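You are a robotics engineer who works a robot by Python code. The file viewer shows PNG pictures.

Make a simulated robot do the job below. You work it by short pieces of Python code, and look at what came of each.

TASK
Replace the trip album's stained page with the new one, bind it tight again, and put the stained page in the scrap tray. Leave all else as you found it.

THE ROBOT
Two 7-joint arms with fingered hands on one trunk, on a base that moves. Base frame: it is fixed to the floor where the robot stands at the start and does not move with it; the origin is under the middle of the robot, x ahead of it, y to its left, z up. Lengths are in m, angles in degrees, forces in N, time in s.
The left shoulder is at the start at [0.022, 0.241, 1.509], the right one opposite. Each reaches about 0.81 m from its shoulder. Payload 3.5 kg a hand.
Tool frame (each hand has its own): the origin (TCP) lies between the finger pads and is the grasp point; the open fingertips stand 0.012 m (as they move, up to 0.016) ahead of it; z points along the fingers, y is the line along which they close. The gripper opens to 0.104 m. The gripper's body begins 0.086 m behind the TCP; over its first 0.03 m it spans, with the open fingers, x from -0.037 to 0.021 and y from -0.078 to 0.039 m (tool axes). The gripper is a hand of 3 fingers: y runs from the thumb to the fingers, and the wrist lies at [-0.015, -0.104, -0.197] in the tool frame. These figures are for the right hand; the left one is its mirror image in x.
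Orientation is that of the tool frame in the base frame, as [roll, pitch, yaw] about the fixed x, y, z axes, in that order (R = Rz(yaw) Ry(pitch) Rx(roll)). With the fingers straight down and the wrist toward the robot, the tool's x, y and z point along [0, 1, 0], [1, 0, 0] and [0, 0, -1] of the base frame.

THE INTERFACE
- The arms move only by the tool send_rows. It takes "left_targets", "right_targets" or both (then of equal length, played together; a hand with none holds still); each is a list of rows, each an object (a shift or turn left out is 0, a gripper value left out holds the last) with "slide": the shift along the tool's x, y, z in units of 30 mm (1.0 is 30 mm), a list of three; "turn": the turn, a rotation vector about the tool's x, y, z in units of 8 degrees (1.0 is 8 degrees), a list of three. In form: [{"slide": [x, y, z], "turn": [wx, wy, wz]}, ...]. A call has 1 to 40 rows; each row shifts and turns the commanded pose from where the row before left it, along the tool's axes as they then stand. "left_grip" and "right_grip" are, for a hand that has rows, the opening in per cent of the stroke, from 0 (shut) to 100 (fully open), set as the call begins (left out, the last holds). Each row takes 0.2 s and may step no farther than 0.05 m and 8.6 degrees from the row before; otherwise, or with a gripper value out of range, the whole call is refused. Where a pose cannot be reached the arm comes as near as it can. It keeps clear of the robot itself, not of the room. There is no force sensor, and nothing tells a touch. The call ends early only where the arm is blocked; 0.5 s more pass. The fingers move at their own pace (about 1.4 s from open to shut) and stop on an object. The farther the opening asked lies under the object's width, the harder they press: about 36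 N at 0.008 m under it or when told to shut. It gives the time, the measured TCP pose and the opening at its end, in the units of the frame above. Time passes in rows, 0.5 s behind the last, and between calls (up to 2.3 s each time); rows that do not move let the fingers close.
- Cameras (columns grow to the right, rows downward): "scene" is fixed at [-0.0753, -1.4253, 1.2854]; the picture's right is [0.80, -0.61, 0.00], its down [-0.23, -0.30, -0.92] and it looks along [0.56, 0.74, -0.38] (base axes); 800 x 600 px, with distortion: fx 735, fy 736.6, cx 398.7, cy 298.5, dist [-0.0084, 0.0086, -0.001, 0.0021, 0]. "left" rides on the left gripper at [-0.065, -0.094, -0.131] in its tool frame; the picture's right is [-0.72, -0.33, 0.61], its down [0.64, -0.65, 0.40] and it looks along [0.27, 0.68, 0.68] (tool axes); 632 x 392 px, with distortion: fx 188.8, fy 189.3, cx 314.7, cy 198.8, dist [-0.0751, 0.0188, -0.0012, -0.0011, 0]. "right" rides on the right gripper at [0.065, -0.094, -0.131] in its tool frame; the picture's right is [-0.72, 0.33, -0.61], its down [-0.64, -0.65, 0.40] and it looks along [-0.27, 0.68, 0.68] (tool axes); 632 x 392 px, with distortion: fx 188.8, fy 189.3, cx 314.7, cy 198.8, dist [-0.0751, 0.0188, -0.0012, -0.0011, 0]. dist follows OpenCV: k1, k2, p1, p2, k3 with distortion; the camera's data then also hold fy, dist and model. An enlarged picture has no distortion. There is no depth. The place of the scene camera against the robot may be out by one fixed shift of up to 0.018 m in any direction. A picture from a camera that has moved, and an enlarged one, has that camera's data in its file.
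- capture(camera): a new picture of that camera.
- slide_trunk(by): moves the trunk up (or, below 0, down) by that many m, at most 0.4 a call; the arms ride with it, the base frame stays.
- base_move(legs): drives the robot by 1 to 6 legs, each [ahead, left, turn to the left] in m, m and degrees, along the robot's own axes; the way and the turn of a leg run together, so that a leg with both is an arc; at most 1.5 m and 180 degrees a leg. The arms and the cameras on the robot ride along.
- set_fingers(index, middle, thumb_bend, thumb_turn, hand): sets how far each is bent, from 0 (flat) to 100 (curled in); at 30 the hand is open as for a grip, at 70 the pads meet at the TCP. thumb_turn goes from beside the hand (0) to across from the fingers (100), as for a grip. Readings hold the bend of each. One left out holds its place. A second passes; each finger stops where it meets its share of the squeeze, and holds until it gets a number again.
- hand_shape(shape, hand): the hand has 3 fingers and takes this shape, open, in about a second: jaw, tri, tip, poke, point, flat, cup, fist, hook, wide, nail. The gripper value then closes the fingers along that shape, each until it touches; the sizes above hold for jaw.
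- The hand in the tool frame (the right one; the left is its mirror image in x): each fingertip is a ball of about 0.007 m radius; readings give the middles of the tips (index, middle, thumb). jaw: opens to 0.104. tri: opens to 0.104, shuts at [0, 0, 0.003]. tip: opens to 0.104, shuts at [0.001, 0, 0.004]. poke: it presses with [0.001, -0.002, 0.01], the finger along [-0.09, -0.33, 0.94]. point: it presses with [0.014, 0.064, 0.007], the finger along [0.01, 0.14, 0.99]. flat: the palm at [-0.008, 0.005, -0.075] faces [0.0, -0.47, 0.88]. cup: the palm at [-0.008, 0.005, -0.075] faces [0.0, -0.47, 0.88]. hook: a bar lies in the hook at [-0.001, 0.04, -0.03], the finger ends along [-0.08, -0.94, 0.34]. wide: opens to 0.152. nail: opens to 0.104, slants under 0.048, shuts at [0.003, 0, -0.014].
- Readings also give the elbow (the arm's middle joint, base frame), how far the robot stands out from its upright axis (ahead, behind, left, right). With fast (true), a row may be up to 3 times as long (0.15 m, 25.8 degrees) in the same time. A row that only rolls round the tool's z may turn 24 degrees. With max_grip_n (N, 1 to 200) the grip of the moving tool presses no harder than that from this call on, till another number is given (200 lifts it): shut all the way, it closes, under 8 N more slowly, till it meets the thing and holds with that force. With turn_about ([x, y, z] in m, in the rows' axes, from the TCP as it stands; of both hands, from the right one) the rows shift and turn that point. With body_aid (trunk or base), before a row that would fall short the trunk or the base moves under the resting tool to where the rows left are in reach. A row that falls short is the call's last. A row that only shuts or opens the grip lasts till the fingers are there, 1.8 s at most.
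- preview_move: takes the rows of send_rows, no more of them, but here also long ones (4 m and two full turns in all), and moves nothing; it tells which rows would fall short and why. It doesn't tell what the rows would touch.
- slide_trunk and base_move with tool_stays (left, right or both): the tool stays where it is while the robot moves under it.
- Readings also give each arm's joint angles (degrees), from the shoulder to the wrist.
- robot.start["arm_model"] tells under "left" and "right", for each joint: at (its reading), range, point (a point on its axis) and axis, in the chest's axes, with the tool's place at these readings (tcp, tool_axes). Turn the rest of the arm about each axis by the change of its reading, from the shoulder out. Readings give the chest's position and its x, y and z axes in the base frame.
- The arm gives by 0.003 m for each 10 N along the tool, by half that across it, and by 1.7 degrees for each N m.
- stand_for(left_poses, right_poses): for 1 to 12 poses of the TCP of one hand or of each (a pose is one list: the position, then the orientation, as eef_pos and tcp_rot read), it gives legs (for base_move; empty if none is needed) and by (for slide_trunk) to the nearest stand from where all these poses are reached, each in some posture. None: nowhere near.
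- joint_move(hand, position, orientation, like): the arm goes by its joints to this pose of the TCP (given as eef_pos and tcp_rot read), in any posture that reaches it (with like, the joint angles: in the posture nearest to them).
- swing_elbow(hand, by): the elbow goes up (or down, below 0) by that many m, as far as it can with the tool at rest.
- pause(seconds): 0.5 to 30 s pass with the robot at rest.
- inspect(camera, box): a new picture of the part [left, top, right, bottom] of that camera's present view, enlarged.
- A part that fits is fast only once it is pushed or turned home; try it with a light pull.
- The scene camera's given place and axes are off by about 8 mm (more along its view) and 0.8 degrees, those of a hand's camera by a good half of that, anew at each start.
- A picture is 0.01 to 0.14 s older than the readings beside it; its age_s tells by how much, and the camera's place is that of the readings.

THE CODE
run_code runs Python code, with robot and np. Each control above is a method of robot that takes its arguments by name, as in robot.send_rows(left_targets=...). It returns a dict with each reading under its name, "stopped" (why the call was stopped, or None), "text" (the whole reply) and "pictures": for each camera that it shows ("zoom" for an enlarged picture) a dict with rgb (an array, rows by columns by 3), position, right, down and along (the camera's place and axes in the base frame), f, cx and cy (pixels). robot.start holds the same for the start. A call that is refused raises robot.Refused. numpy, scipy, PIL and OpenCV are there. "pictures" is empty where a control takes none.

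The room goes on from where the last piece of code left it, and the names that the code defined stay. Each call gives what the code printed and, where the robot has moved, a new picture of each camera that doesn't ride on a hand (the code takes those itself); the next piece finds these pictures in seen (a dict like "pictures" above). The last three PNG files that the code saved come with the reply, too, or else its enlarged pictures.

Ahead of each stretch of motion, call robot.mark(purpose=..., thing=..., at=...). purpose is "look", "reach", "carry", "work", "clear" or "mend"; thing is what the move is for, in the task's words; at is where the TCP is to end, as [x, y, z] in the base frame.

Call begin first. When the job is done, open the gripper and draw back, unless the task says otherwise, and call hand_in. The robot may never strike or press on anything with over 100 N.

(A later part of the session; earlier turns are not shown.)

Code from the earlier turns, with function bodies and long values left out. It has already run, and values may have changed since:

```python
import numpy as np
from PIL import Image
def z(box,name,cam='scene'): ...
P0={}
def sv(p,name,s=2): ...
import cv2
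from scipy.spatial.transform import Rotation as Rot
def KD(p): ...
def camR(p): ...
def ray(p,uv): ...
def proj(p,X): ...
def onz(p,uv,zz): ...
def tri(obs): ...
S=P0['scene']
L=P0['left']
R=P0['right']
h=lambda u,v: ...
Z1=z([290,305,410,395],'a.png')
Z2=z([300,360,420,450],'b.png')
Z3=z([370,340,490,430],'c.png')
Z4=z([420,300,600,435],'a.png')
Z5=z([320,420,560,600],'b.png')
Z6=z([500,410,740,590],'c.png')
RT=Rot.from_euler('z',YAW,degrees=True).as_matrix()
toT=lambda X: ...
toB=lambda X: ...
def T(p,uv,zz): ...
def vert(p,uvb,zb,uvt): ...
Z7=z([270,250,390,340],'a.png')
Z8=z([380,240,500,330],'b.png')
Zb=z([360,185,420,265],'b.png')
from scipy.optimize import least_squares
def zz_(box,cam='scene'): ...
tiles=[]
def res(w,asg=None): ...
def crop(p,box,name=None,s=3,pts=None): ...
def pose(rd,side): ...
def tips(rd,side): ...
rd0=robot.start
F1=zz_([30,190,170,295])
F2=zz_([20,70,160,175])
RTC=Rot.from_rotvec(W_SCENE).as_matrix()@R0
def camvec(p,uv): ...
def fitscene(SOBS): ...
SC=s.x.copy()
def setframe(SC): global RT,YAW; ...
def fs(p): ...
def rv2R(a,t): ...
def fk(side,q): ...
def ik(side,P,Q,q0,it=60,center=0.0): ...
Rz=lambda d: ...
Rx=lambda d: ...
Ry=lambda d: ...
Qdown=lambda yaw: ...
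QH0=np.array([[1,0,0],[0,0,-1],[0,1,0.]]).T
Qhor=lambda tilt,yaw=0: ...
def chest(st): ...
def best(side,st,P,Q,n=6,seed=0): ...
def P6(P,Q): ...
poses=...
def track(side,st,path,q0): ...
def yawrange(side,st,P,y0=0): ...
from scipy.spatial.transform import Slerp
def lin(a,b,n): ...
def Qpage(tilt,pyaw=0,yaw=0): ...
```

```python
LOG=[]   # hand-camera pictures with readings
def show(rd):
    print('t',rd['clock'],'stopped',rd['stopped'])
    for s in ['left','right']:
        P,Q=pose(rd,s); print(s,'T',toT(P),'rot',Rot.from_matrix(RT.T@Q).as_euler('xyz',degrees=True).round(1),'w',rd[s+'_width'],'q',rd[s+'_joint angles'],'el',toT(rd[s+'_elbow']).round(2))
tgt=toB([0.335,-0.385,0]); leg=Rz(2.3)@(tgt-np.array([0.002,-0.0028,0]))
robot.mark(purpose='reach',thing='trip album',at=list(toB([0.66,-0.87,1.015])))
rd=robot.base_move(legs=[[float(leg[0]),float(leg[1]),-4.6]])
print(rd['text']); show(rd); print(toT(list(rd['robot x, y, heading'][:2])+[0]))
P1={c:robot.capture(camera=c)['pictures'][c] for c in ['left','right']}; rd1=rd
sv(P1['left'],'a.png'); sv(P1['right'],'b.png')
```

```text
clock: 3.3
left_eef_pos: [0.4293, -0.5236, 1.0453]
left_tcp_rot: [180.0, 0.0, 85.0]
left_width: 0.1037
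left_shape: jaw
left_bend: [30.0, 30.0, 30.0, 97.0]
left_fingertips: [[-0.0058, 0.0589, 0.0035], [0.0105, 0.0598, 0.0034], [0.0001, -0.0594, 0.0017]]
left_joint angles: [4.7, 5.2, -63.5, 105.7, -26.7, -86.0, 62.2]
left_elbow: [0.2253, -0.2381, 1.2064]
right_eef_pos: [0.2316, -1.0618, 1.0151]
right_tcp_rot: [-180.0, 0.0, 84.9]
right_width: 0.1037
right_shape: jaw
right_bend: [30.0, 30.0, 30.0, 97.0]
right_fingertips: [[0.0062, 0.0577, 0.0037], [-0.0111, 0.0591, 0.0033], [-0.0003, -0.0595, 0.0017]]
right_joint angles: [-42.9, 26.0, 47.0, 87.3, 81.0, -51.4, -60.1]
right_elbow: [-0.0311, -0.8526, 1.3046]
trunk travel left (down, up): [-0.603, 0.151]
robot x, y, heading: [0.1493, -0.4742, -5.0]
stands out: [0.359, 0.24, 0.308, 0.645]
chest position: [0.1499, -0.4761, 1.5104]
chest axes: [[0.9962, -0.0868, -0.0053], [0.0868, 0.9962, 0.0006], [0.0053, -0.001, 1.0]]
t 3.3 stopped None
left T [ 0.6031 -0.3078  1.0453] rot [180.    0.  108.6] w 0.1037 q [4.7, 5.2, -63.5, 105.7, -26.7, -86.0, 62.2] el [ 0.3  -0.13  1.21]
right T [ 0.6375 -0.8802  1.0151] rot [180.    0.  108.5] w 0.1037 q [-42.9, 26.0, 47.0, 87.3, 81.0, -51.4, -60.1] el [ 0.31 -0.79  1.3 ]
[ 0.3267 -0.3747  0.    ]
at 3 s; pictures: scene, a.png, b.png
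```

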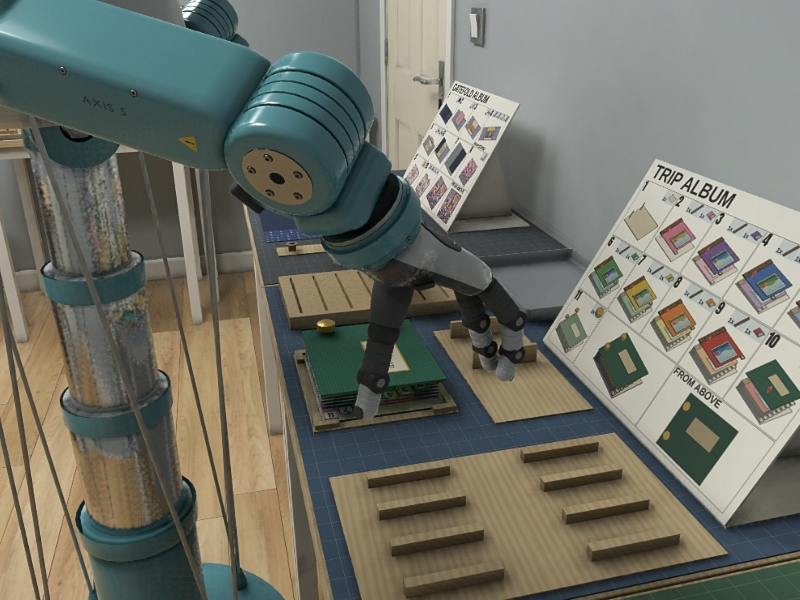

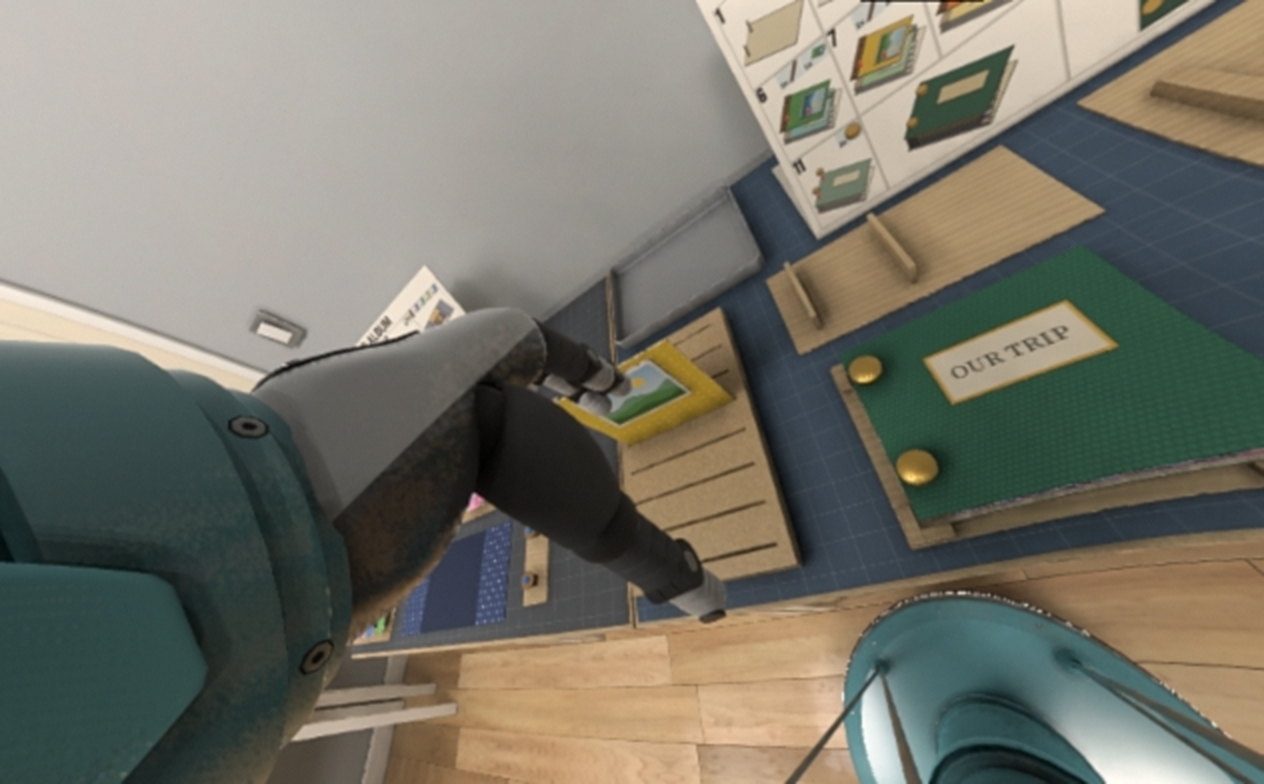

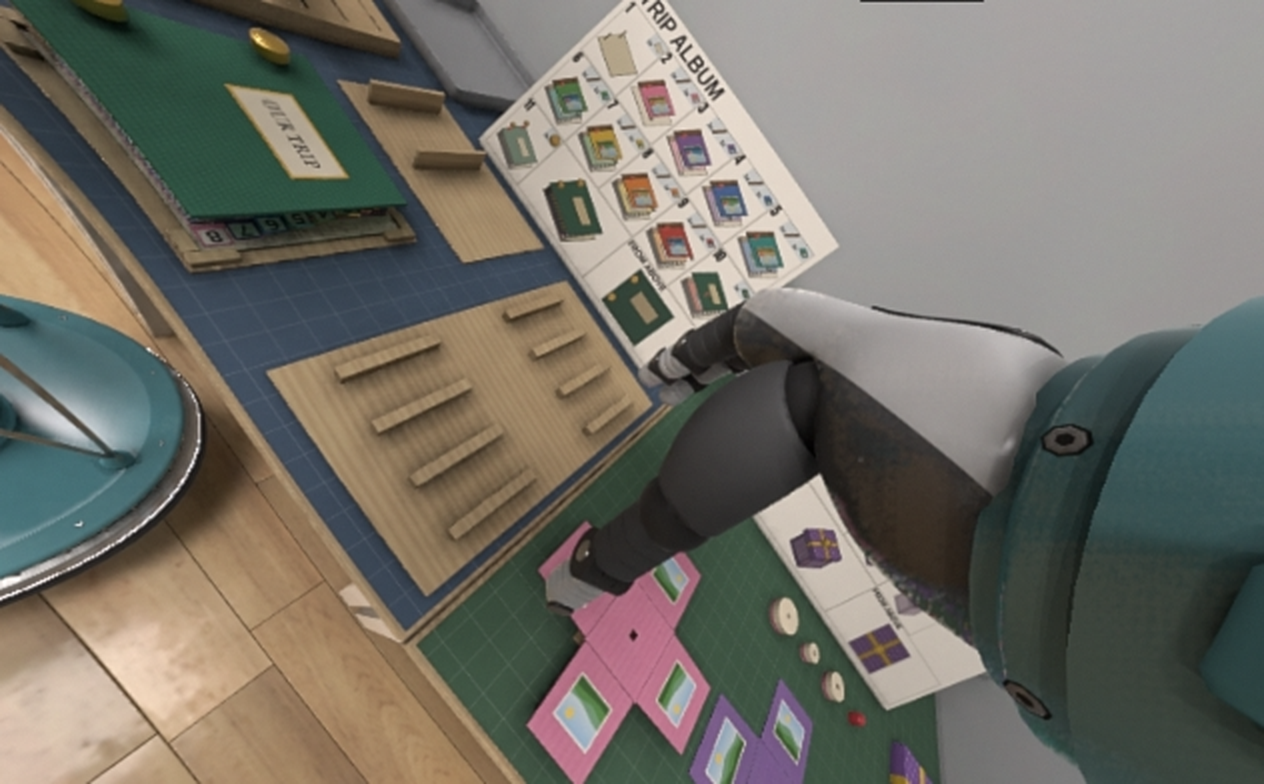

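```python
def save(p,name): Image.fromarray(p['rgb']).save(name)
L1a=zz_([405,110,632,280],'left'); R1a=zz_([0,0,220,150],'right'); F3=zz_([340,320,540,440])
save(L1a,'a.png');save(R1a,'b.png')
crop(F3,(0,0,F3['rgb'].shape[1],F3['rgb'].shape[0]),'c.png',1,proj(fs(F3),tips(rd1,'right')))
for p in [L1a,R1a,F3]: print(p['rgb'].shape,{k:v for k,v in p.items() if k!='rgb'})
print(proj(fs(F3),tips(rd1,'right')))
for s in ['left','right']:
    P,Q=pose(rd1,s); print(Q.T@(P1[s]['position']-P), Q.T@camR(P1[s]))
    P,Q=pose(rd0,s); print(Q.T@(P0[s]['position']-P), Q.T@camR(P0[s]))
```

```text
(389, 632, 3) {'position': array([ 0.329 , -0.5785,  1.1768]), 'right': array([-0.3891, -0.6866, -0.6142]), 'down': array([-0.5939,  0.6967, -0.4025]), 'along': array([ 0.7041,  0.2082, -0.6788]), 'f': 401.4, 'cx': -103.8, 'cy': 202.2, 'age_s': 0.088}
(389, 632, 3) {'position': array([ 0.145 , -0.9904,  1.1454]), 'right': array([ 0.2626, -0.7449,  0.6134]), 'down': array([-0.7055, -0.5819, -0.4046]), 'along': array([ 0.6583, -0.3265, -0.6783]), 'f': 452.3, 'cx': 826.3, 'cy': 508.2, 'age_s': 0.115}
(602, 800, 3) {'position': array([-0.0753, -1.4253,  1.2854]), 'right': array([ 0.7959, -0.6054,  0.    ]), 'down': array([-0.2313, -0.3041, -0.9241]), 'along': array([ 0.5594,  0.7355, -0.3821]), 'f': 2939.4, 'cx': 235.2, 'cy': -24.9, 'age_s': 0.089}
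[[600.2171 237.8417]
 [662.6351 269.2973]
 [106.4528 415.5069]]
[-0.0634 -0.0951 -0.1315] [[-0.7179  0.6422  0.2688]
 [-0.3278 -0.6524  0.6834]
 [ 0.6142  0.4025  0.6788]]
[-0.0661 -0.0932 -0.1315] [[-0.7196  0.641   0.2671]
 [-0.3252 -0.6509  0.686 ]
 [ 0.6135  0.4068  0.6768]]
[ 0.0634 -0.0926 -0.1303] [[-0.7186 -0.6423 -0.2667]
 [ 0.3278 -0.651   0.6847]
 [-0.6134  0.4046  0.6783]]
[ 0.064  -0.0931 -0.1306] [[-0.7195 -0.6405 -0.2684]
 [ 0.3262 -0.6529  0.6836]
 [-0.6131  0.4043  0.6787]]
at 3 s; pictures: a.png, b.png, c.png
```

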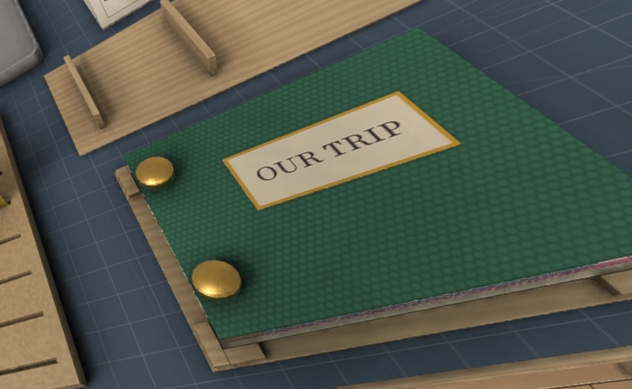

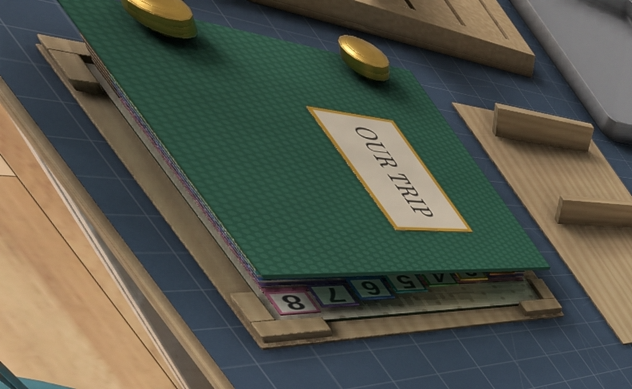

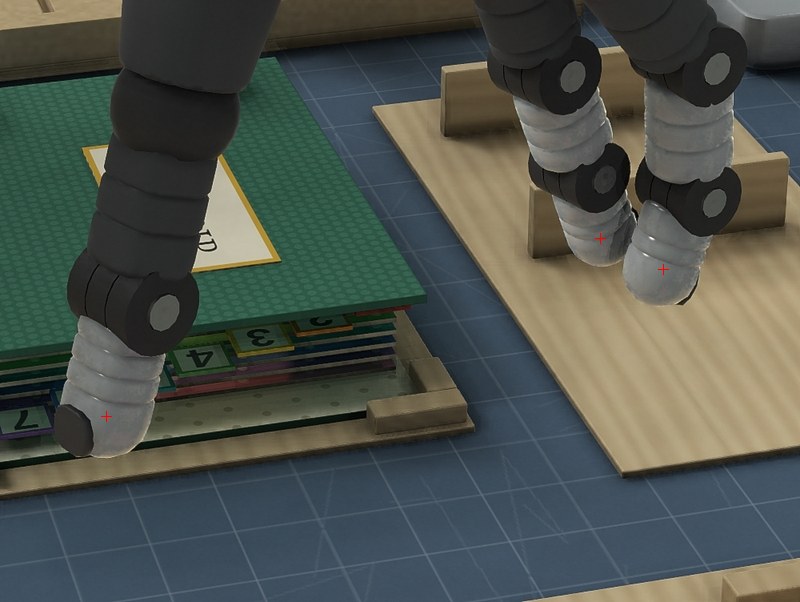

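```python
from scipy.ndimage import map_coordinates, gaussian_filter
def edgefit(p,a,b,w=6,lo=0.12,hi=0.88,n=40,sig=1.0,col=None):
    """line through the strongest edge near pixel segment a-b; returns points"""
    img=p['rgb'].astype(float); a=np.array(a,float);b=np.array(b,float)
    img=gaussian_filter(img,(sig,sig,0)); d=(b-a)/np.linalg.norm(b-a); nn=np.array([-d[1],d[0]])
    ts=np.linspace(lo,hi,n); os_=np.arange(-w,w+.01,.25)
    G=a+ts[:,None,None]*(b-a)+os_[None,:,None]*nn
    ok=((G[...,0]>1)&(G[...,0]<img.shape[1]-2)&(G[...,1]>1)&(G[...,1]<img.shape[0]-2)).all(1)
    if ok.sum()<6: return None
    G=G[ok]
    V=np.stack([map_coordinates(img[...,c],[G[...,1],G[...,0]],order=3) for c in range(3)],-1)
    g=np.gradient(V,axis=1); g=np.linalg.norm(g,axis=2) if col is None else g@np.array(col,float)
    k=g[:,1:-1].argmax(1)+1; i=np.arange(len(k)); y0,y1,y2=g[i,k-1],g[i,k],g[i,k+1]
    off=os_[k]+.25*np.clip(.5*(y0-y2)/(y0-2*y1+y2-1e-9),-1,1); t=ts[ok]
    s=least_squares(lambda x:x[0]+x[1]*t-off,[np.median(off),0],loss='cauchy',f_scale=.4)
    inl=np.abs(s.fun)<1
    if inl.sum()<5: return None
    t0,t1=t[inl].min(),t[inl].max()
    return np.array([a+tt*(b-a)+(s.x[0]+s.x[1]*tt)*nn for tt in (t0,t1)]),inl.mean()
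def drawl(p,lines,name,s=1):
    im=cv2.resize(p['rgb'],None,fx=s,fy=s,interpolation=cv2.INTER_CUBIC).copy()
    for l in lines:
        q=((np.array(l)+.5)*s-.5)
        cv2.line(im,tuple((q[0]*16).astype(int)),tuple((q[1]*16).astype(int)),(255,0,0),1,cv2.LINE_AA,4)
    Image.fromarray(im).save(name)
L1b=zz_([445,135,570,213],'left'); R1b=zz_([95,30,215,105],'right')
L1c=zz_([375,60,560,185],'left'); R1c=zz_([120,120,300,240],'right')
save(L1b,'a.png');save(R1b,'b.png')
Zl=zz_([340,322,440,397]); 
B1=tiles[1]; save(B1,'c.png')
```

```text
at 3 s; pictures: a.png, b.png, c.png
```

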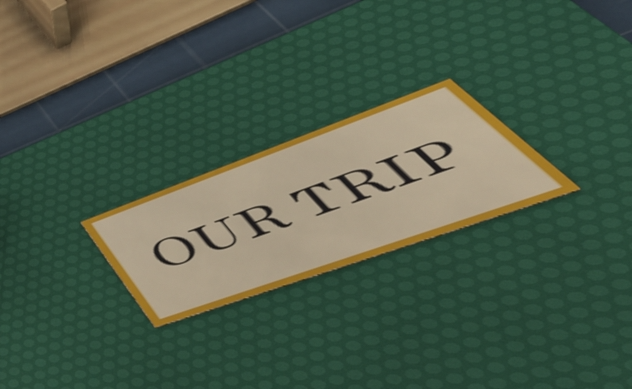

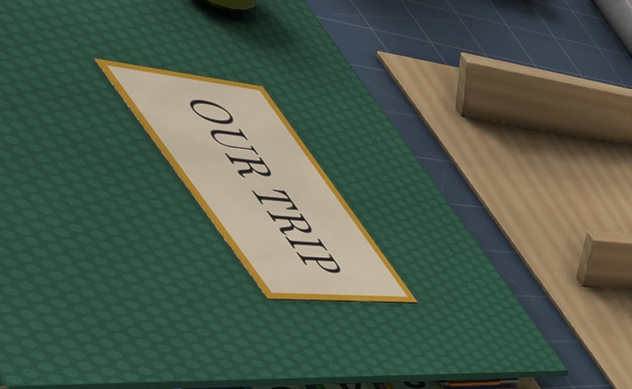

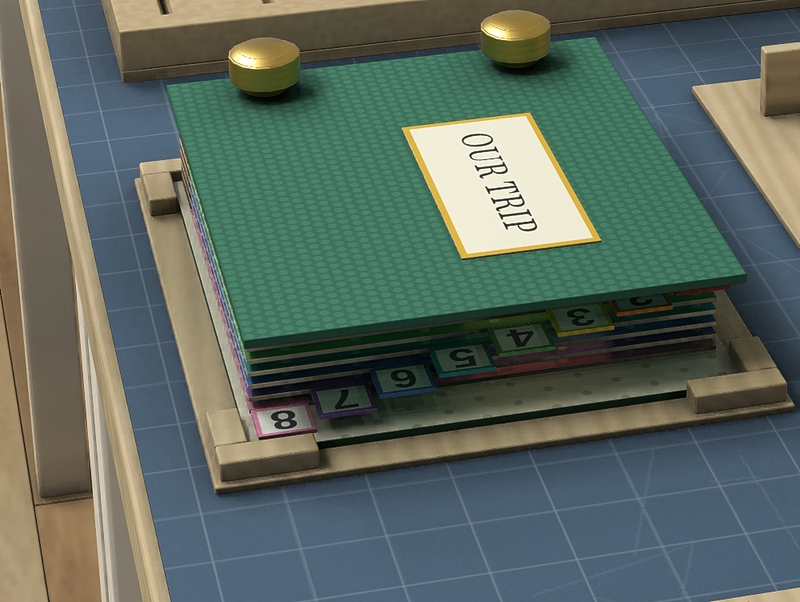

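```python
RF=zz_([240,160,440,320],'right'); LF=zz_([192,160,392,320],'left')
print(proj(RF,tips(rd1,'right')),proj(LF,tips(rd1,'left')))
crop(RF,(0,0,632,389),'a.png',2,proj(RF,tips(rd1,'right'))); crop(LF,(0,0,632,389),'b.png',2,proj(LF,tips(rd1,'left')))
print(RF['f'])
```

```text
[[268.7866  77.8503]
 [295.0991  98.6368]
 [169.5381 337.9985]] [[353.837   73.3339]
 [329.9371  93.6092]
 [453.6702 328.4337]]
436.3
at 3 s; pictures: a.png, b.png
```

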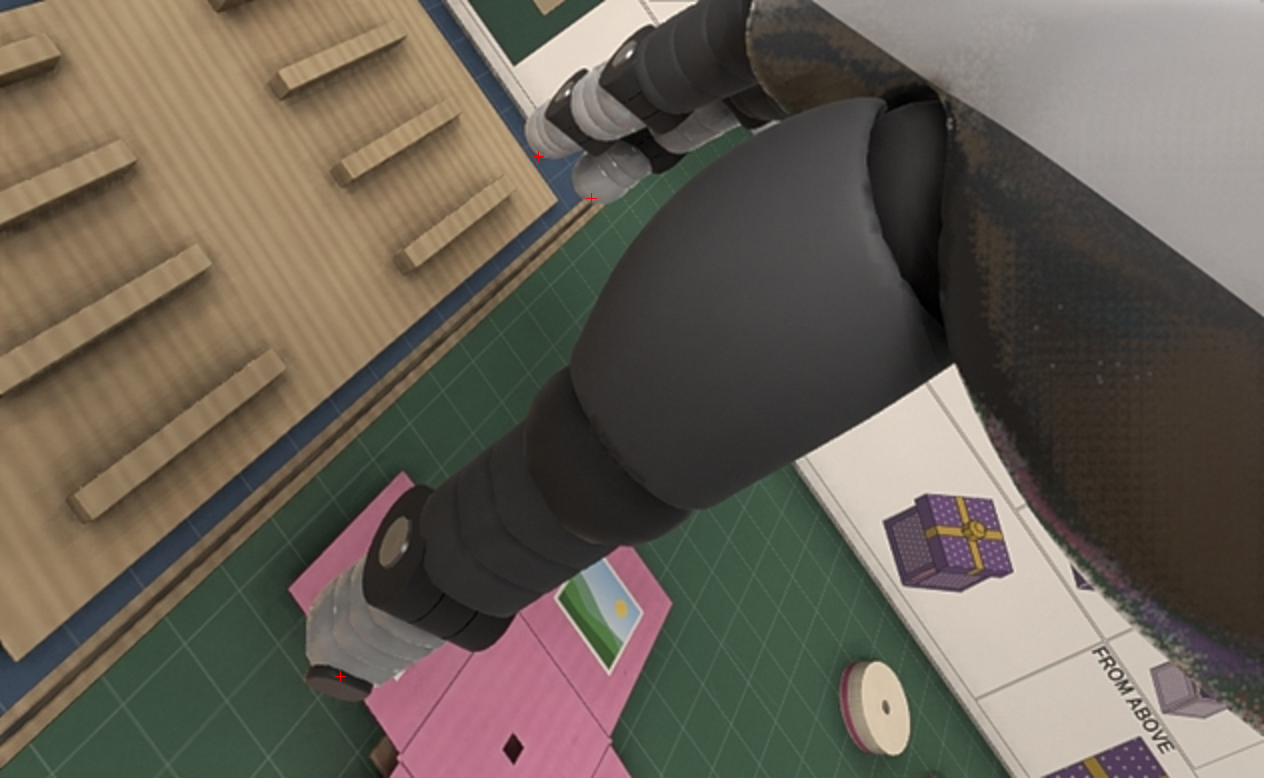

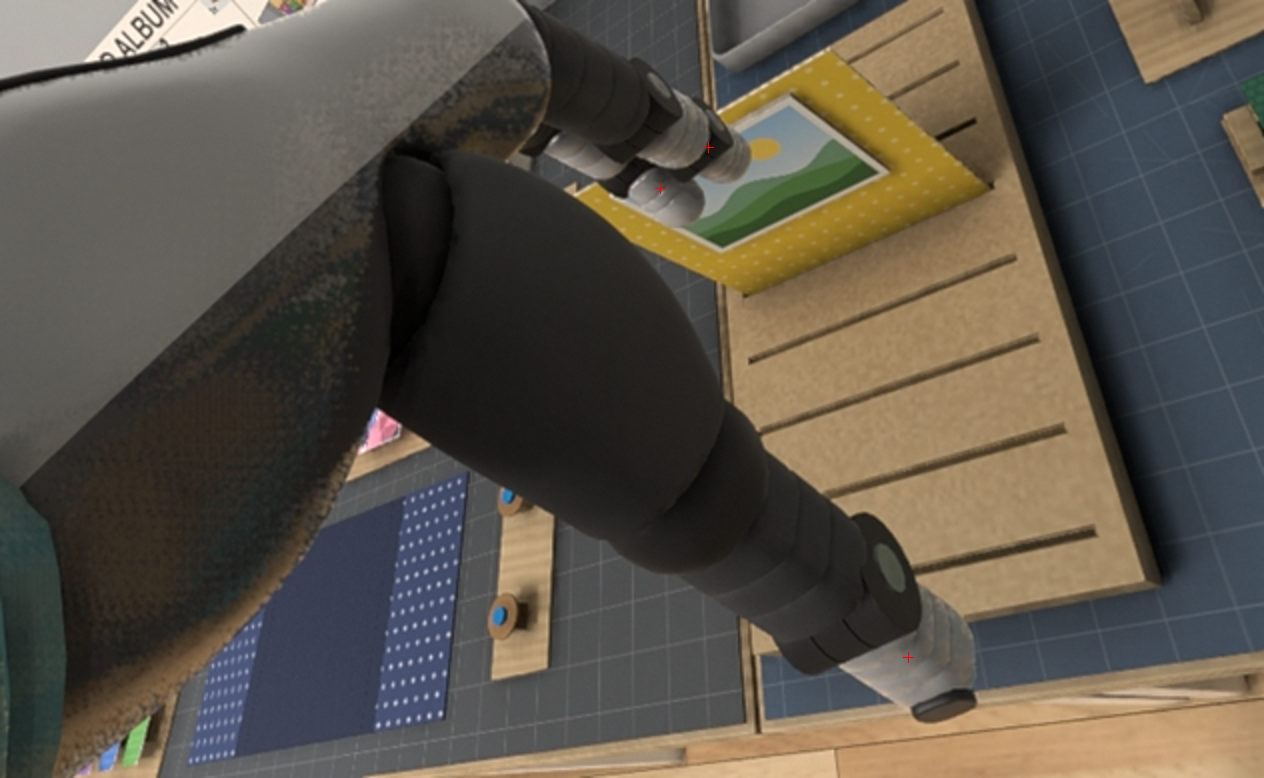

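```python
# nominal mount from the readings (mean)
MT={}
for s,sg in [('left',-1),('right',1)]:
    Rm=Rot.from_matrix([pose(r_,s)[1].T@camR(P_[s]) for r_,P_ in [(rd0,P0),(rd1,P1)]]).mean().as_matrix()
    MT[s]=(np.array([sg*0.065,-0.094,-0.131]),Rm)
VIEWS={}  # name -> dict(side, tool pose estimate, pics)
def toolpose_from(rd,side,pic):
    P,Q=pose(rd,side); Q2=camR(pic)@MT[side][1].T; P2=pic['position']-Q2@MT[side][0]
    Qm=Rot.from_matrix([Q,Q2]).mean().as_matrix(); return (P+P2)/2,Qm
def addview(name,side,rd,pics):
    P,Q=toolpose_from(rd,side,pics[0]); VIEWS[name]=dict(side=side,P=P,Q=Q,pics=pics,edges=[]); PAR['v_'+name]=np.zeros(6)
PAR={'sc':SC.copy(),'m_left':np.zeros(6),'m_right':np.zeros(6)}
addview('L0','left',rd0,[P0['left']]);addview('R0','right',rd0,[P0['right']])
addview('L1','left',rd1,[L1a,L1b,L1c,LF,P1['left']]);addview('R1','right',rd1,[R1a,R1b,R1c,RF,P1['right']])
VIEWS['S']=dict(side='scene',pics=[B1,Z4,Z5,Z6,Z7,Z8,Zb,tiles[0],tiles[3]],edges=[])
def campose(name,PAR):
    v=VIEWS[name]
    if v['side']=='scene': return PAR['sc'][:3],Rz(PAR['sc'][3])@RTC
    d=PAR['v_'+name]; m=PAR['m_'+v['side']]; Q=Rot.from_rotvec(d[3:]).as_matrix()@v['Q']; P=v['P']+d[:3]
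    return P+Q@(MT[v['side']][0]+m[:3]),Q@Rot.from_rotvec(m[3:]).as_matrix()@MT[v['side']][1]
def withpose(p,C,Rc):
    q=dict(p);q['position']=np.array(C);q['right'],q['down'],q['along']=Rc.T;return q
# rectangles in the true table frame: u0,u1,v0,v1,z,yaw(deg)
Sx=fs(B1)
lab=[T(Sx,q,0.8413) for q in [(402,127),(529,112),(601,241),(463,259)]];print(lab)
f4=fs(Z4);rb=[T(f4,q,.802) for q in [(58,141),(410,100),(772,484),(337,549)]];print(rb)
sb=[T(fs(Z5),(32,192),.802),T(fs(Z6),(383,76),.802),T(fs(Z6),(762,481),.802)];print(sb)
rk=[T(fs(Z7),(56,178),.822),T(fs(Z7),(133,452),.822),T(fs(Z8),(707,378),.822),T(fs(Z8),(481,134),.822)];print(rk)
PAR['label']=np.array([lab[0][0],lab[1][0],lab[2][1],lab[0][1],.8413,0])
PAR['cover']=np.array([.5885,.745,-.579,-.396,.841,0])
PAR['rest']=np.array([rb[0][0],rb[1][0],rb[2][1],rb[0][1],.802,0])
PAR['spb']=np.array([sb[0][0],sb[1][0],sb[2][1],sb[0][1],.802,0])
PAR['rack']=np.array([rk[0][0],rk[2][0],rk[1][1],rk[0][1],.822,0])
RECT={'label':0,'cover':1,'rest':0,'spb':0,'rack':1}  # 1: silhouette edges only
def corners(r,yaw=None):
    c=np.array([(r[0]+r[1])/2,(r[2]+r[3])/2,r[4]]); X=np.array([[r[0],r[2],r[4]],[r[1],r[2],r[4]],[r[1],r[3],r[4]],[r[0],r[3],r[4]]])
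    X=(X-c)@Rz(r[5]).T+c
    return X if yaw is None else X@Rz(yaw).T
def detect(name,wmm=3,rects=None):
    v=VIEWS[name]; v['edges']=[e for e in v['edges'] if rects is not None and e[0] not in rects]; C,Rc=campose(name,PAR); out=[]
    for ip,p in enumerate(v['pics']):
        q=withpose(p,C,Rc); ls=[]
        for rn,sil in RECT.items():
            if rects is not None and rn not in rects: continue
            X=corners(PAR[rn],PAR['sc'][3]); cen=X.mean(0)
            for i in range(4):
                a,b=X[i],X[(i+1)%4]; m=(a+b)/2
                if sil and (C-m)@(m-cen)>0: continue
                nseg=1 if np.linalg.norm(a-b)<.1 else 3
                for k in range(nseg):
                    a_=a+(b-a)*k/nseg;b_=a+(b-a)*(k+1)/nseg
                    if min((a_-C)@Rc[:,2],(b_-C)@Rc[:,2])<.05: continue
                    if max(np.linalg.norm(((x-C)@Rc)[:2])/((x-C)@Rc)[2] for x in (a_,b_))>2.2: continue
                    uv=proj(q,np.array([a_,b_])); dist=np.linalg.norm((a_+b_)/2-C)
                    if np.linalg.norm(uv[0]-uv[1])<15: continue
                    w=max(2,wmm*1e-3*p['f']/dist)
                    e=edgefit(q,uv[0],uv[1],w=w,col=(1,0,-1.2) if False else None)
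                    if e is None or e[1]<.6: continue
                    ls.append(e[0])
                    for pt in e[0]: v['edges'].append((rn,i,camvec(p,pt),p['f']))
        out.append(ls)
    return out
hh=lambda u,v:((u+.5)/2-.5,(v+.5)/2-.5)
ft=lambda rd,s:np.array(rd[s+'_fingertips'])
TIPH=[('right',camvec(RF,hh(552,133)),ft(rd1,'right')[0],.0007),('right',camvec(RF,hh(599,177)),ft(rd1,'right')[1],.0005),('right',camvec(RF,hh(352,645)),ft(rd1,'right')[2],.0012),
('left',camvec(LF,hh(725,158)),ft(rd1,'left')[0],.0007),('left',camvec(LF,hh(678,203)),ft(rd1,'left')[1],.0005),('left',camvec(LF,hh(932,668)),ft(rd1,'left')[2],.0012)]
TIPS=[('R0',camvec(F1,(88,388)),ft(rd0,'right')[2]),('R0',camvec(F1,(698,295)),ft(rd0,'right')[1]),('L0',camvec(F2,(558,367)),ft(rd0,'left')[0]),
('R1',camvec(F3,(106,412)),ft(rd1,'right')[2]),('R1',camvec(F3,(659,269)),ft(rd1,'right')[1]),('R1',camvec(F3,(599,232)),ft(rd1,'right')[0])]
def pack(keys): return np.concatenate([PAR[k] for k in keys])
def unpack(x,keys):
    D=dict(PAR);i=0
    for k in keys: n=len(PAR[k]); D[k]=x[i:i+n]; i+=n
    return D
def resid(D):
    r=[];e_=[]
    CN={rn:corners(D[rn],D['sc'][3]) for rn in RECT}
    for name,v in VIEWS.items():
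        C,Rc=campose(name,D)
        if v['edges']:
            a=np.array([CN[e[0]][e[1]] for e in v['edges']]);b=np.array([CN[e[0]][(e[1]+1)%4] for e in v['edges']])
            n=np.cross(a-C,b-C)@Rc; cv=np.array([e[2] for e in v['edges']]); f=np.array([e[3] for e in v['edges']])
            sg=0.7/f+ (0.00015 if v['side']=='scene' else 0.0006)
            e_+=list((n*cv).sum(1)/np.linalg.norm(n[:,:2],axis=1)/sg)
        if v['side']!='scene':
            d=D['v_'+name]; r+=list(d[:3]/0.0005)+list(d[3:]/0.0015)
    for s,cv,X,sg in TIPH:
        m=D['m_'+s]; Xc=(X-MT[s][0]-m[:3])@(Rot.from_rotvec(m[3:]).as_matrix()@MT[s][1]); r+=list((Xc[:2]-cv[:2]*Xc[2])/sg)
    C,Rc=campose('S',D)
    for name,cv,X in TIPS:
        v=VIEWS[name];d=D['v_'+name]; Xw=v['P']+d[:3]+Rot.from_rotvec(d[3:]).as_matrix()@v['Q']@X; Xc=(Xw-C)@Rc; r+=list((Xc[:2]-cv[:2]*Xc[2])/0.0005)
    for s in MT: r+=list(D['m_'+s][:3]/0.003)+list(D['m_'+s][3:]/0.006)
    r+=list((D['sc'][:3]-S['position'])/0.012)
    for rn in RECT: r+=list((D[rn][:5]-PAR[rn][:5])/0.02)+[D[rn][5]/1.0]
    r.append((D['label'][4]-D['cover'][4]-0.0003)/0.0003); r.append((D['rest'][4]-D['spb'][4])/0.0001)
    e_=np.array(e_); e_=np.sign(e_)*np.sqrt(2*np.log1p(e_**2/2))
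    return np.r_[r,e_],len(r)
def solve(keys=None):
    keys=keys or list(PAR)
    s=least_squares(lambda x:resid(unpack(x,keys))[0],pack(keys),x_scale='jac',max_nfev=25)
    PAR.update(unpack(s.x,keys)); r,n=resid(PAR); print('prior rms',np.sqrt((r[:n]**2).mean()).round(2),'edge med',np.median(np.abs(r[n:])).round(2),len(r)-n)
    return s
solve(['m_left','m_right','sc'])
for wmm in [5,3,1.5]:
    dets={n:detect(n,wmm if n!='S' else 1.2) for n in ['L1','R1','S']}
    s=solve()
sd=np.sqrt(np.diag(np.linalg.inv(s.jac.T@s.jac))); SD=unpack(sd,list(PAR))
for k in PAR: print(k,PAR[k],'+-',SD[k])
drawl(L1a,dets['L1'][0],'a.png',2);drawl(R1a,dets['R1'][0],'b.png',2);drawl(B1,dets['S'][0],'c.png',1)
```

```text
[array([ 0.662 , -0.4508,  0.8413]), array([ 0.7068, -0.4508,  0.8413]), array([ 0.7069, -0.547 ,  0.8413]), array([ 0.6621, -0.5471,  0.8413])]
[array([ 0.791 , -0.3677,  0.802 ]), array([ 0.9202, -0.3679,  0.802 ]), array([ 0.9203, -0.6329,  0.802 ]), array([ 0.7907, -0.6329,  0.802 ])]
[array([ 0.5792, -0.6871,  0.802 ]), array([ 0.9188, -0.6875,  0.802 ]), array([ 0.9185, -0.8956,  0.802 ])]
[array([ 0.5808, -0.124 ,  0.822 ]), array([ 0.5809, -0.304 ,  0.822 ]), array([ 0.8995, -0.3044,  0.822 ]), array([ 0.9001, -0.1243,  0.822 ])]
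numpy/_core/fromnumeric.py:3860: RuntimeWarning: Mean of empty slice.
  return _methods._mean(a, axis=axis, dtype=dtype,
numpy/_core/_methods.py:144: RuntimeWarning: invalid value encountered in scalar divide
  ret = ret.dtype.type(ret / rcount)
prior rms 0.49 edge med nan 0
prior rms 0.56 edge med 0.28 408
prior rms 0.58 edge med 0.21 420
prior rms 0.57 edge med 0.21 428
sc [ -0.0825  -1.4284   1.288  -23.6336] +- [0.001  0.001  0.0005 0.0527]
m_left [ 0.0012 -0.0005 -0.0066  0.0007  0.0036  0.0015] +- [0.0009 0.0008 0.0008 0.0022 0.0023 0.0023]
m_right [-0.0021 -0.003   0.0003  0.013  -0.0005 -0.002 ] +- [0.0006 0.0006 0.0006 0.0018 0.0018 0.0018]
v_L0 [ 0.0001 -0.      0.     -0.     -0.     -0.    ] +- [0.0005 0.0005 0.0004 0.0015 0.0015 0.0015]
v_R0 [ 0.0001 -0.0001 -0.0003  0.0001  0.0006 -0.0001] +- [0.0004 0.0005 0.0004 0.0015 0.0015 0.0015]
v_L1 [-0.0002  0.0001  0.0002  0.0001  0.0002 -0.    ] +- [0.0005 0.0005 0.0005 0.0015 0.0014 0.0014]
v_R1 [ 0.     -0.      0.0002  0.0002  0.0005  0.0003] +- [0.0005 0.0005 0.0004 0.0015 0.0014 0.0014]
label [ 0.6621  0.7072 -0.5523 -0.4584  0.8439  0.0619] +- [0.0007 0.0007 0.001  0.001  0.0006 0.1561]
cover [ 0.5885  0.7447 -0.585  -0.4031  0.8437 -0.0676] +- [0.02   0.0008 0.001  0.0013 0.0007 0.102 ]
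rest [ 0.7917  0.9216 -0.634  -0.3684  0.8023  0.0525] +- [0.0009 0.0011 0.0009 0.0012 0.0007 0.0657]
spb [ 0.5796  0.9197 -0.897  -0.689   0.8023 -0.0093] +- [0.0006 0.0011 0.0008 0.0009 0.0007 0.056 ]
rack [ 0.5808  0.9024 -0.304  -0.1221  0.8208  0.0091] +- [0.02   0.0011 0.02   0.0021 0.0009 0.1161]
at 3 s; pictures: a.png, b.png, c.png
```

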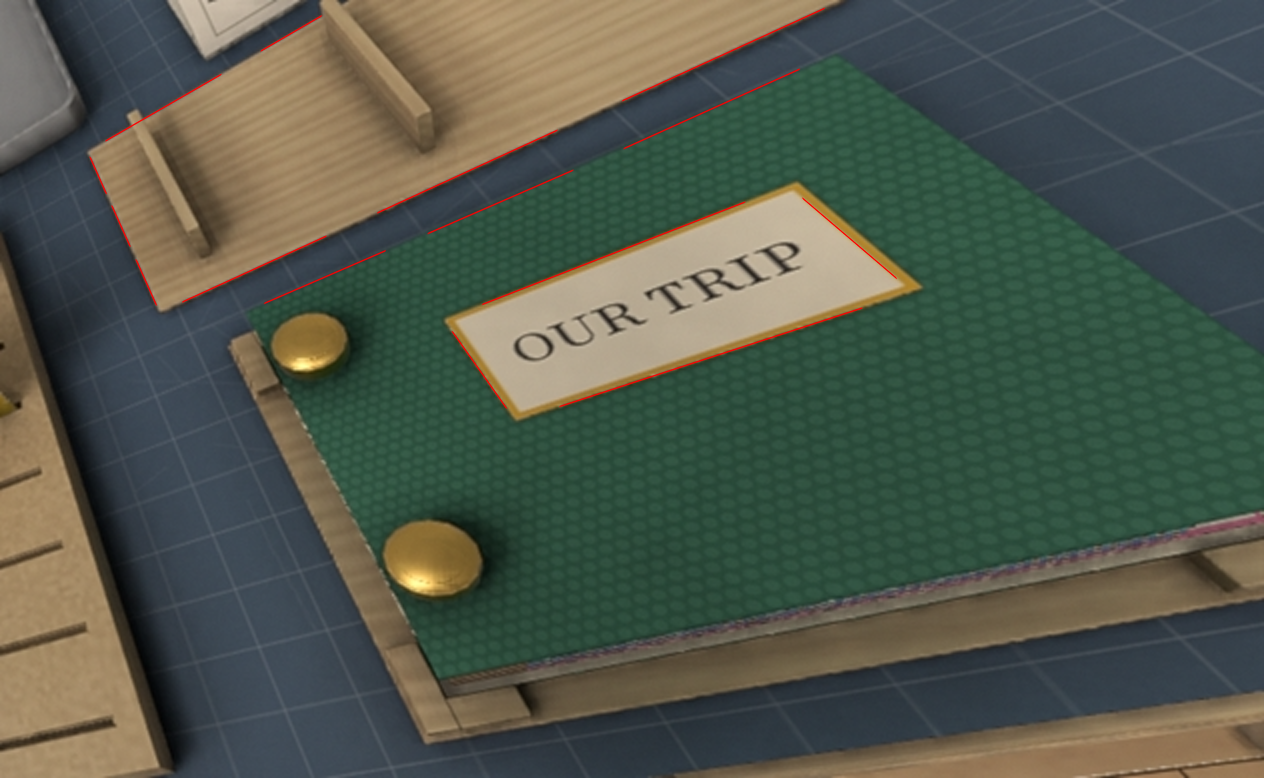

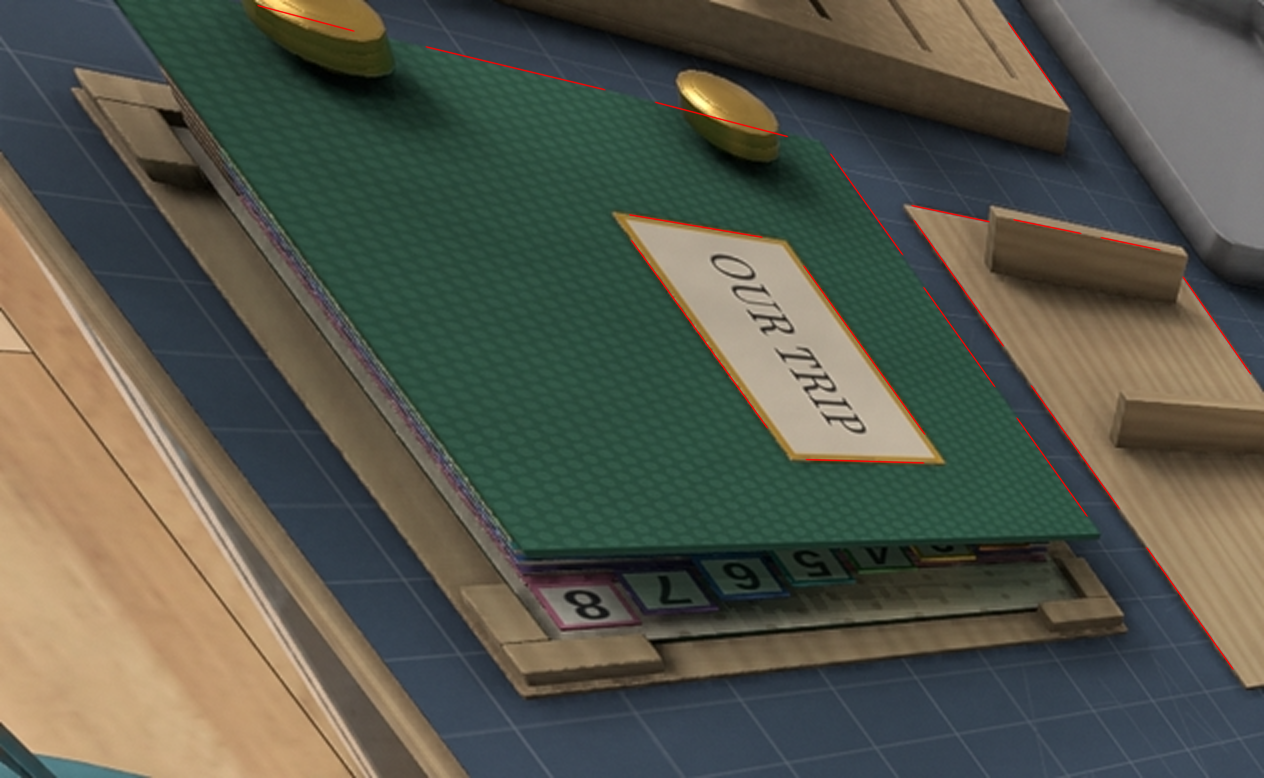

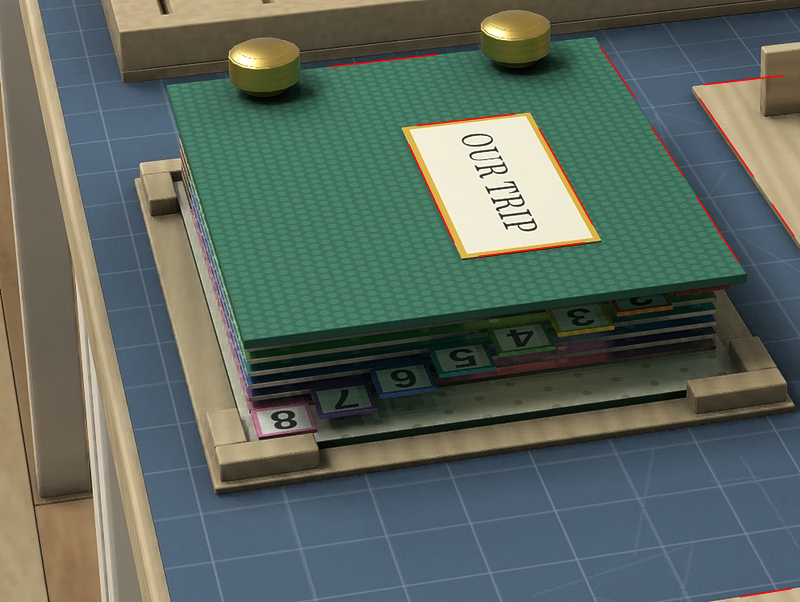

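```python
_ef=edgefit
def detect(name,wmm=3,rects=None):
    v=VIEWS[name]; v['edges']=[e for e in v['edges'] if rects is not None and e[0] not in rects]; C,Rc=campose(name,PAR); out=[]
    for ip,p in enumerate(v['pics']):
        q=withpose(p,C,Rc); ls=[]
        for rn,sil in RECT.items():
            if rects is not None and rn not in rects: continue
            X=corners(PAR[rn],PAR['sc'][3]); cen=X.mean(0)
            for i in range(4):
                a,b=X[i],X[(i+1)%4]; m=(a+b)/2
                if sil and (C-m)@(m-cen)>0: continue
                nseg=1 if np.linalg.norm(a-b)<.1 else 3
                for k in range(nseg):
                    a_=a+(b-a)*k/nseg;b_=a+(b-a)*(k+1)/nseg
                    if min((a_-C)@Rc[:,2],(b_-C)@Rc[:,2])<.05: continue
                    if max(np.linalg.norm(((x-C)@Rc)[:2])/((x-C)@Rc)[2] for x in (a_,b_))>2.2: continue
                    uv=proj(q,np.array([a_,b_,(a_+b_)/2+(cen-m)*0.05])); dist=np.linalg.norm((a_+b_)/2-C)
                    if np.linalg.norm(uv[0]-uv[1])<15: continue
                    d=uv[1]-uv[0]; sgn=np.sign((uv[2]-uv[0])@np.array([-d[1],d[0]]))
                    col={'label':(1,0,-.3),'cover':(-.5,1,-.8)}.get(rn,(1,0,-.3))
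                    w=max(2,wmm*1e-3*p['f']/dist)
                    e=edgefit(q,uv[0],uv[1],w=w,col=sgn*np.array(col))
                    if e is None or e[1]<.7: continue
                    ls.append(e[0])
                    for pt in e[0]: v['edges'].append((rn,i,camvec(p,pt),p['f']))
        out.append(ls)
    return out
for wmm in [3,2,1.2]:
    dets={n:detect(n,wmm if n!='S' else 1.0) for n in ['L1','R1','S']}
    s=solve()
for k in PAR: print(k,PAR[k])
SC=PAR['sc'].copy(); setframe(SC)
def fv(name,p): return withpose(p,*campose(name,PAR))
zc=PAR['cover'][4]
print('cover',T(fs(Z2),(140,236),zc),T(fs(Z3),(511,257),zc),T(fs(Z1),(79,175),zc),T(fs(Z1),(790,95),zc))
print('cover L',T(fv('L1',L1a),hh(441,680),zc),T(fv('L1',L1a),hh(246,310),zc),T(fv('L1',L1a),hh(838,55),zc))
print('cover R',T(fv('R1',R1a),hh(524,550),zc),T(fv('R1',R1a),hh(1099,533),zc))
for a,b in [((240,125),hh(433,555)),((658,78),hh(309,340))]:
    X,e=tri([(fs(Z1),a),(fv('L1',L1a),b)]); print('cap',toT(X),e)
LC=zz_([420,170,500,260],'left'); save(LC,'a.png')
crop(Z1,(140,60,360,230),'b.png',4); crop(Z3,(160,230,560,420),'c.png',3)
```

```text
prior rms 0.56 edge med 0.17 428
prior rms 0.56 edge med 0.17 426
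prior rms 0.56 edge med 0.17 426
sc [ -0.0823  -1.4285   1.2881 -23.6278]
m_left [ 0.0019 -0.0003 -0.0055 -0.0016  0.0026  0.0025]
m_right [-0.003  -0.0032  0.0011  0.0111  0.0015 -0.0036]
v_L0 [ 0.0002 -0.      0.0001 -0.     -0.     -0.    ]
v_R0 [ 0.0002 -0.0001 -0.0003  0.0001  0.0006 -0.0001]
v_L1 [-0.0003  0.0003 -0.0001 -0.      0.0001 -0.    ]
v_R1 [-0.     -0.0002  0.0002  0.0003  0.0005  0.0004]
label [ 0.662   0.7073 -0.5533 -0.4579  0.8442  0.0259]
cover [ 0.5885  0.7451 -0.5844 -0.4029  0.8439  0.054 ]
rest [ 0.7919  0.922  -0.6335 -0.368   0.8021  0.0152]
spb [ 0.5798  0.9201 -0.8968 -0.6887  0.8021  0.0175]
rack [ 0.5808  0.9023 -0.304  -0.1228  0.8212  0.0063]
cover [ 0.589  -0.5855  0.8439] [ 0.745  -0.5851  0.8439] [ 0.5894 -0.4036  0.8439] [ 0.7446 -0.4036  0.8439]
cover L [ 0.5885 -0.4022  0.8439] [ 0.7456 -0.4025  0.8439] [ 0.7443 -0.5841  0.8439]
cover R [ 0.5891 -0.5846  0.8439] [ 0.7448 -0.5842  0.8439]
cap [ 0.6225 -0.4166  0.8574] [0.0003, 0.0003]
cap [ 0.7125 -0.4164  0.8576] [0.0004, 0.0004]
at 3 s; pictures: a.png, b.png, c.png
```

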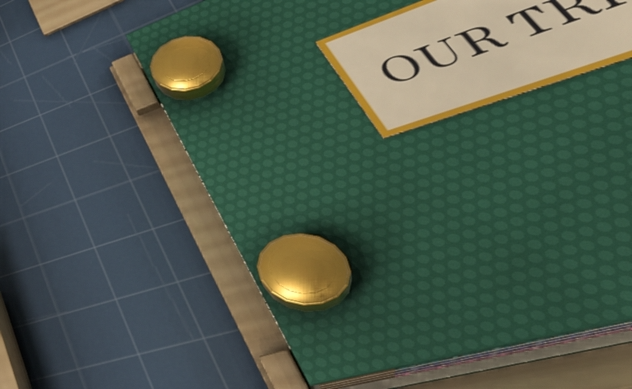

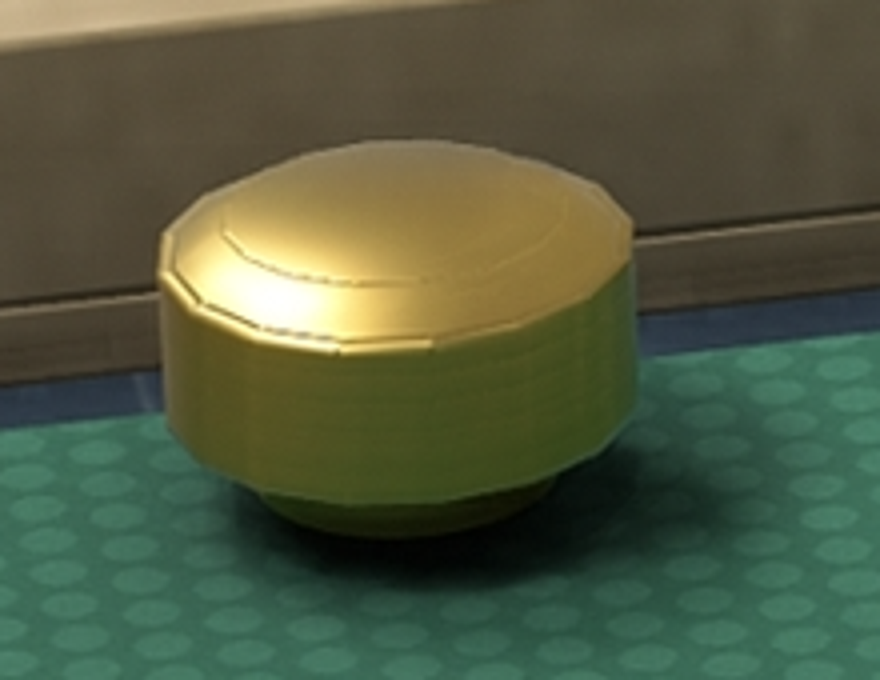

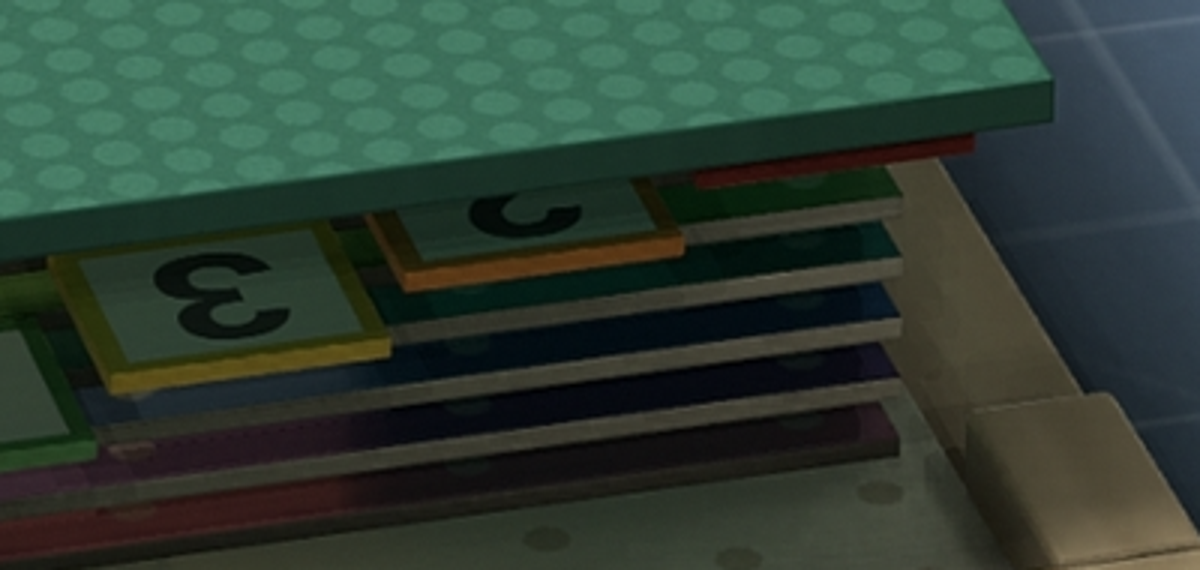

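```python
c3=lambda x,y:(160+(x+.5)/3-.5,230+(y+.5)/3-.5)
c1=lambda x,y:(140+(x+.5)/4-.5,60+(y+.5)/4-.5)
f1,f3,f2=fs(Z1),fs(Z3),fs(Z2)
def onv(p,uv,vv):
    o,d=ray(p,uv);o=toT(o);d=toT(d); return o+d*(vv-o[1])/d[1]
def onu(p,uv,uu):
    o,d=ray(p,uv);o=toT(o);d=toT(d); return o+d*(uu-o[0])/d[0]
print('neck front',T(f1,c1(400,540),zc))
for vv in [-0.415,-0.416]:
  print('band',onv(f1,c1(400,352),vv-.0125),onv(f1,c1(400,503),vv-.0125),onv(f1,c1(160,270),vv),onv(f1,c1(637,250),vv),onv(f1,c1(400,140),vv+.005))
print('cover thick',onv(f3,c3(1052,78),-0.585),onv(f3,c3(1052,121),-0.585))
for zb in [0.806]:
  X=T(f3,c3(899,455),zb); print('page8 corner',X)
  for y in [438,377,318,257,197]: print('  top',onv(f3,c3(901,y),X[1]))
X=T(f2,(150,333),0.8104);print('page7 near corner',X)
for n,zt_,a,b in [(1,.8379,(697,175),(975,137)),(2,.8336,(405,273),(683,236)),(3,.8292,(111,375),(390,337))]:
    print('tab',n,T(f3,c3(*a),zt_),T(f3,c3(*b),zt_))
print('tab3 root',T(f3,c3(47,258),.8292))
# new page
fb=fs(Zb); f8=fs(Z8); f7=fs(Z7)
print('slot near',T(f8,(135,417),.8212),T(f8,(152,415),.8212),'far',T(f7,(724,129),.8212))
LP=LF; fl=fv('L1',LF)
print('page near top',tri([(fb,(446,245)),(fl,hh(832,50))]), toT(tri([(fb,(446,245)),(fl,hh(832,50))])[0]))
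print('photo near top',toT(tri([(fb,(405,257)),(fl,hh(789,94))])[0]),'photo near bottom',toT(tri([(f8,(86,168)),(fl,hh(888,172))])[0]))
print('page bottom L',T(fl,hh(990,185),.8212),T(fl,hh(745,295),.8212))
```

```text
neck front [ 0.6207 -0.4219  0.8439]
band [ 0.6204 -0.4275  0.8573] [ 0.62   -0.4275  0.8487] [ 0.6098 -0.415   0.8577] [ 0.6349 -0.415   0.8558] [ 0.6234 -0.41    0.8613]
band [ 0.6203 -0.4285  0.8578] [ 0.6199 -0.4285  0.8492] [ 0.6097 -0.416   0.8581] [ 0.6347 -0.416   0.8562] [ 0.6232 -0.411   0.8617]
cover thick [ 0.7449 -0.585   0.8441] [ 0.7449 -0.585   0.8411]
page8 corner [ 0.7419 -0.5644  0.806 ]
  top [ 0.742  -0.5644  0.8072]
  top [ 0.7419 -0.5644  0.8117]
  top [ 0.7419 -0.5644  0.816 ]
  top [ 0.7418 -0.5644  0.8205]
  top [ 0.7417 -0.5644  0.8248]
page7 near corner [ 0.5925 -0.5638  0.8104]
tab 1 [ 0.7235 -0.5804  0.8379] [ 0.7415 -0.5803  0.8379]
tab 2 [ 0.7049 -0.5802  0.8336] [ 0.7227 -0.5802  0.8336]
tab 3 [ 0.6862 -0.5802  0.8292] [ 0.7039 -0.5802  0.8292]
tab3 root [ 0.6859 -0.5653  0.8292]
slot near [ 0.7607 -0.2906  0.8212] [ 0.765  -0.2905  0.8212] far [ 0.7603 -0.1343  0.8212]
page near top (array([ 0.5768, -0.5667,  0.9618]), [0.0003, 0.0003]) [ 0.7556 -0.288   0.9618]
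photo near top [ 0.7539 -0.2621  0.9528] photo near bottom [ 0.7564 -0.2618  0.8753]
page bottom L [ 0.7628 -0.2887  0.8212] [ 0.7615 -0.1368  0.8212]
at 3 s; pictures: none, as the robot has not moved
```

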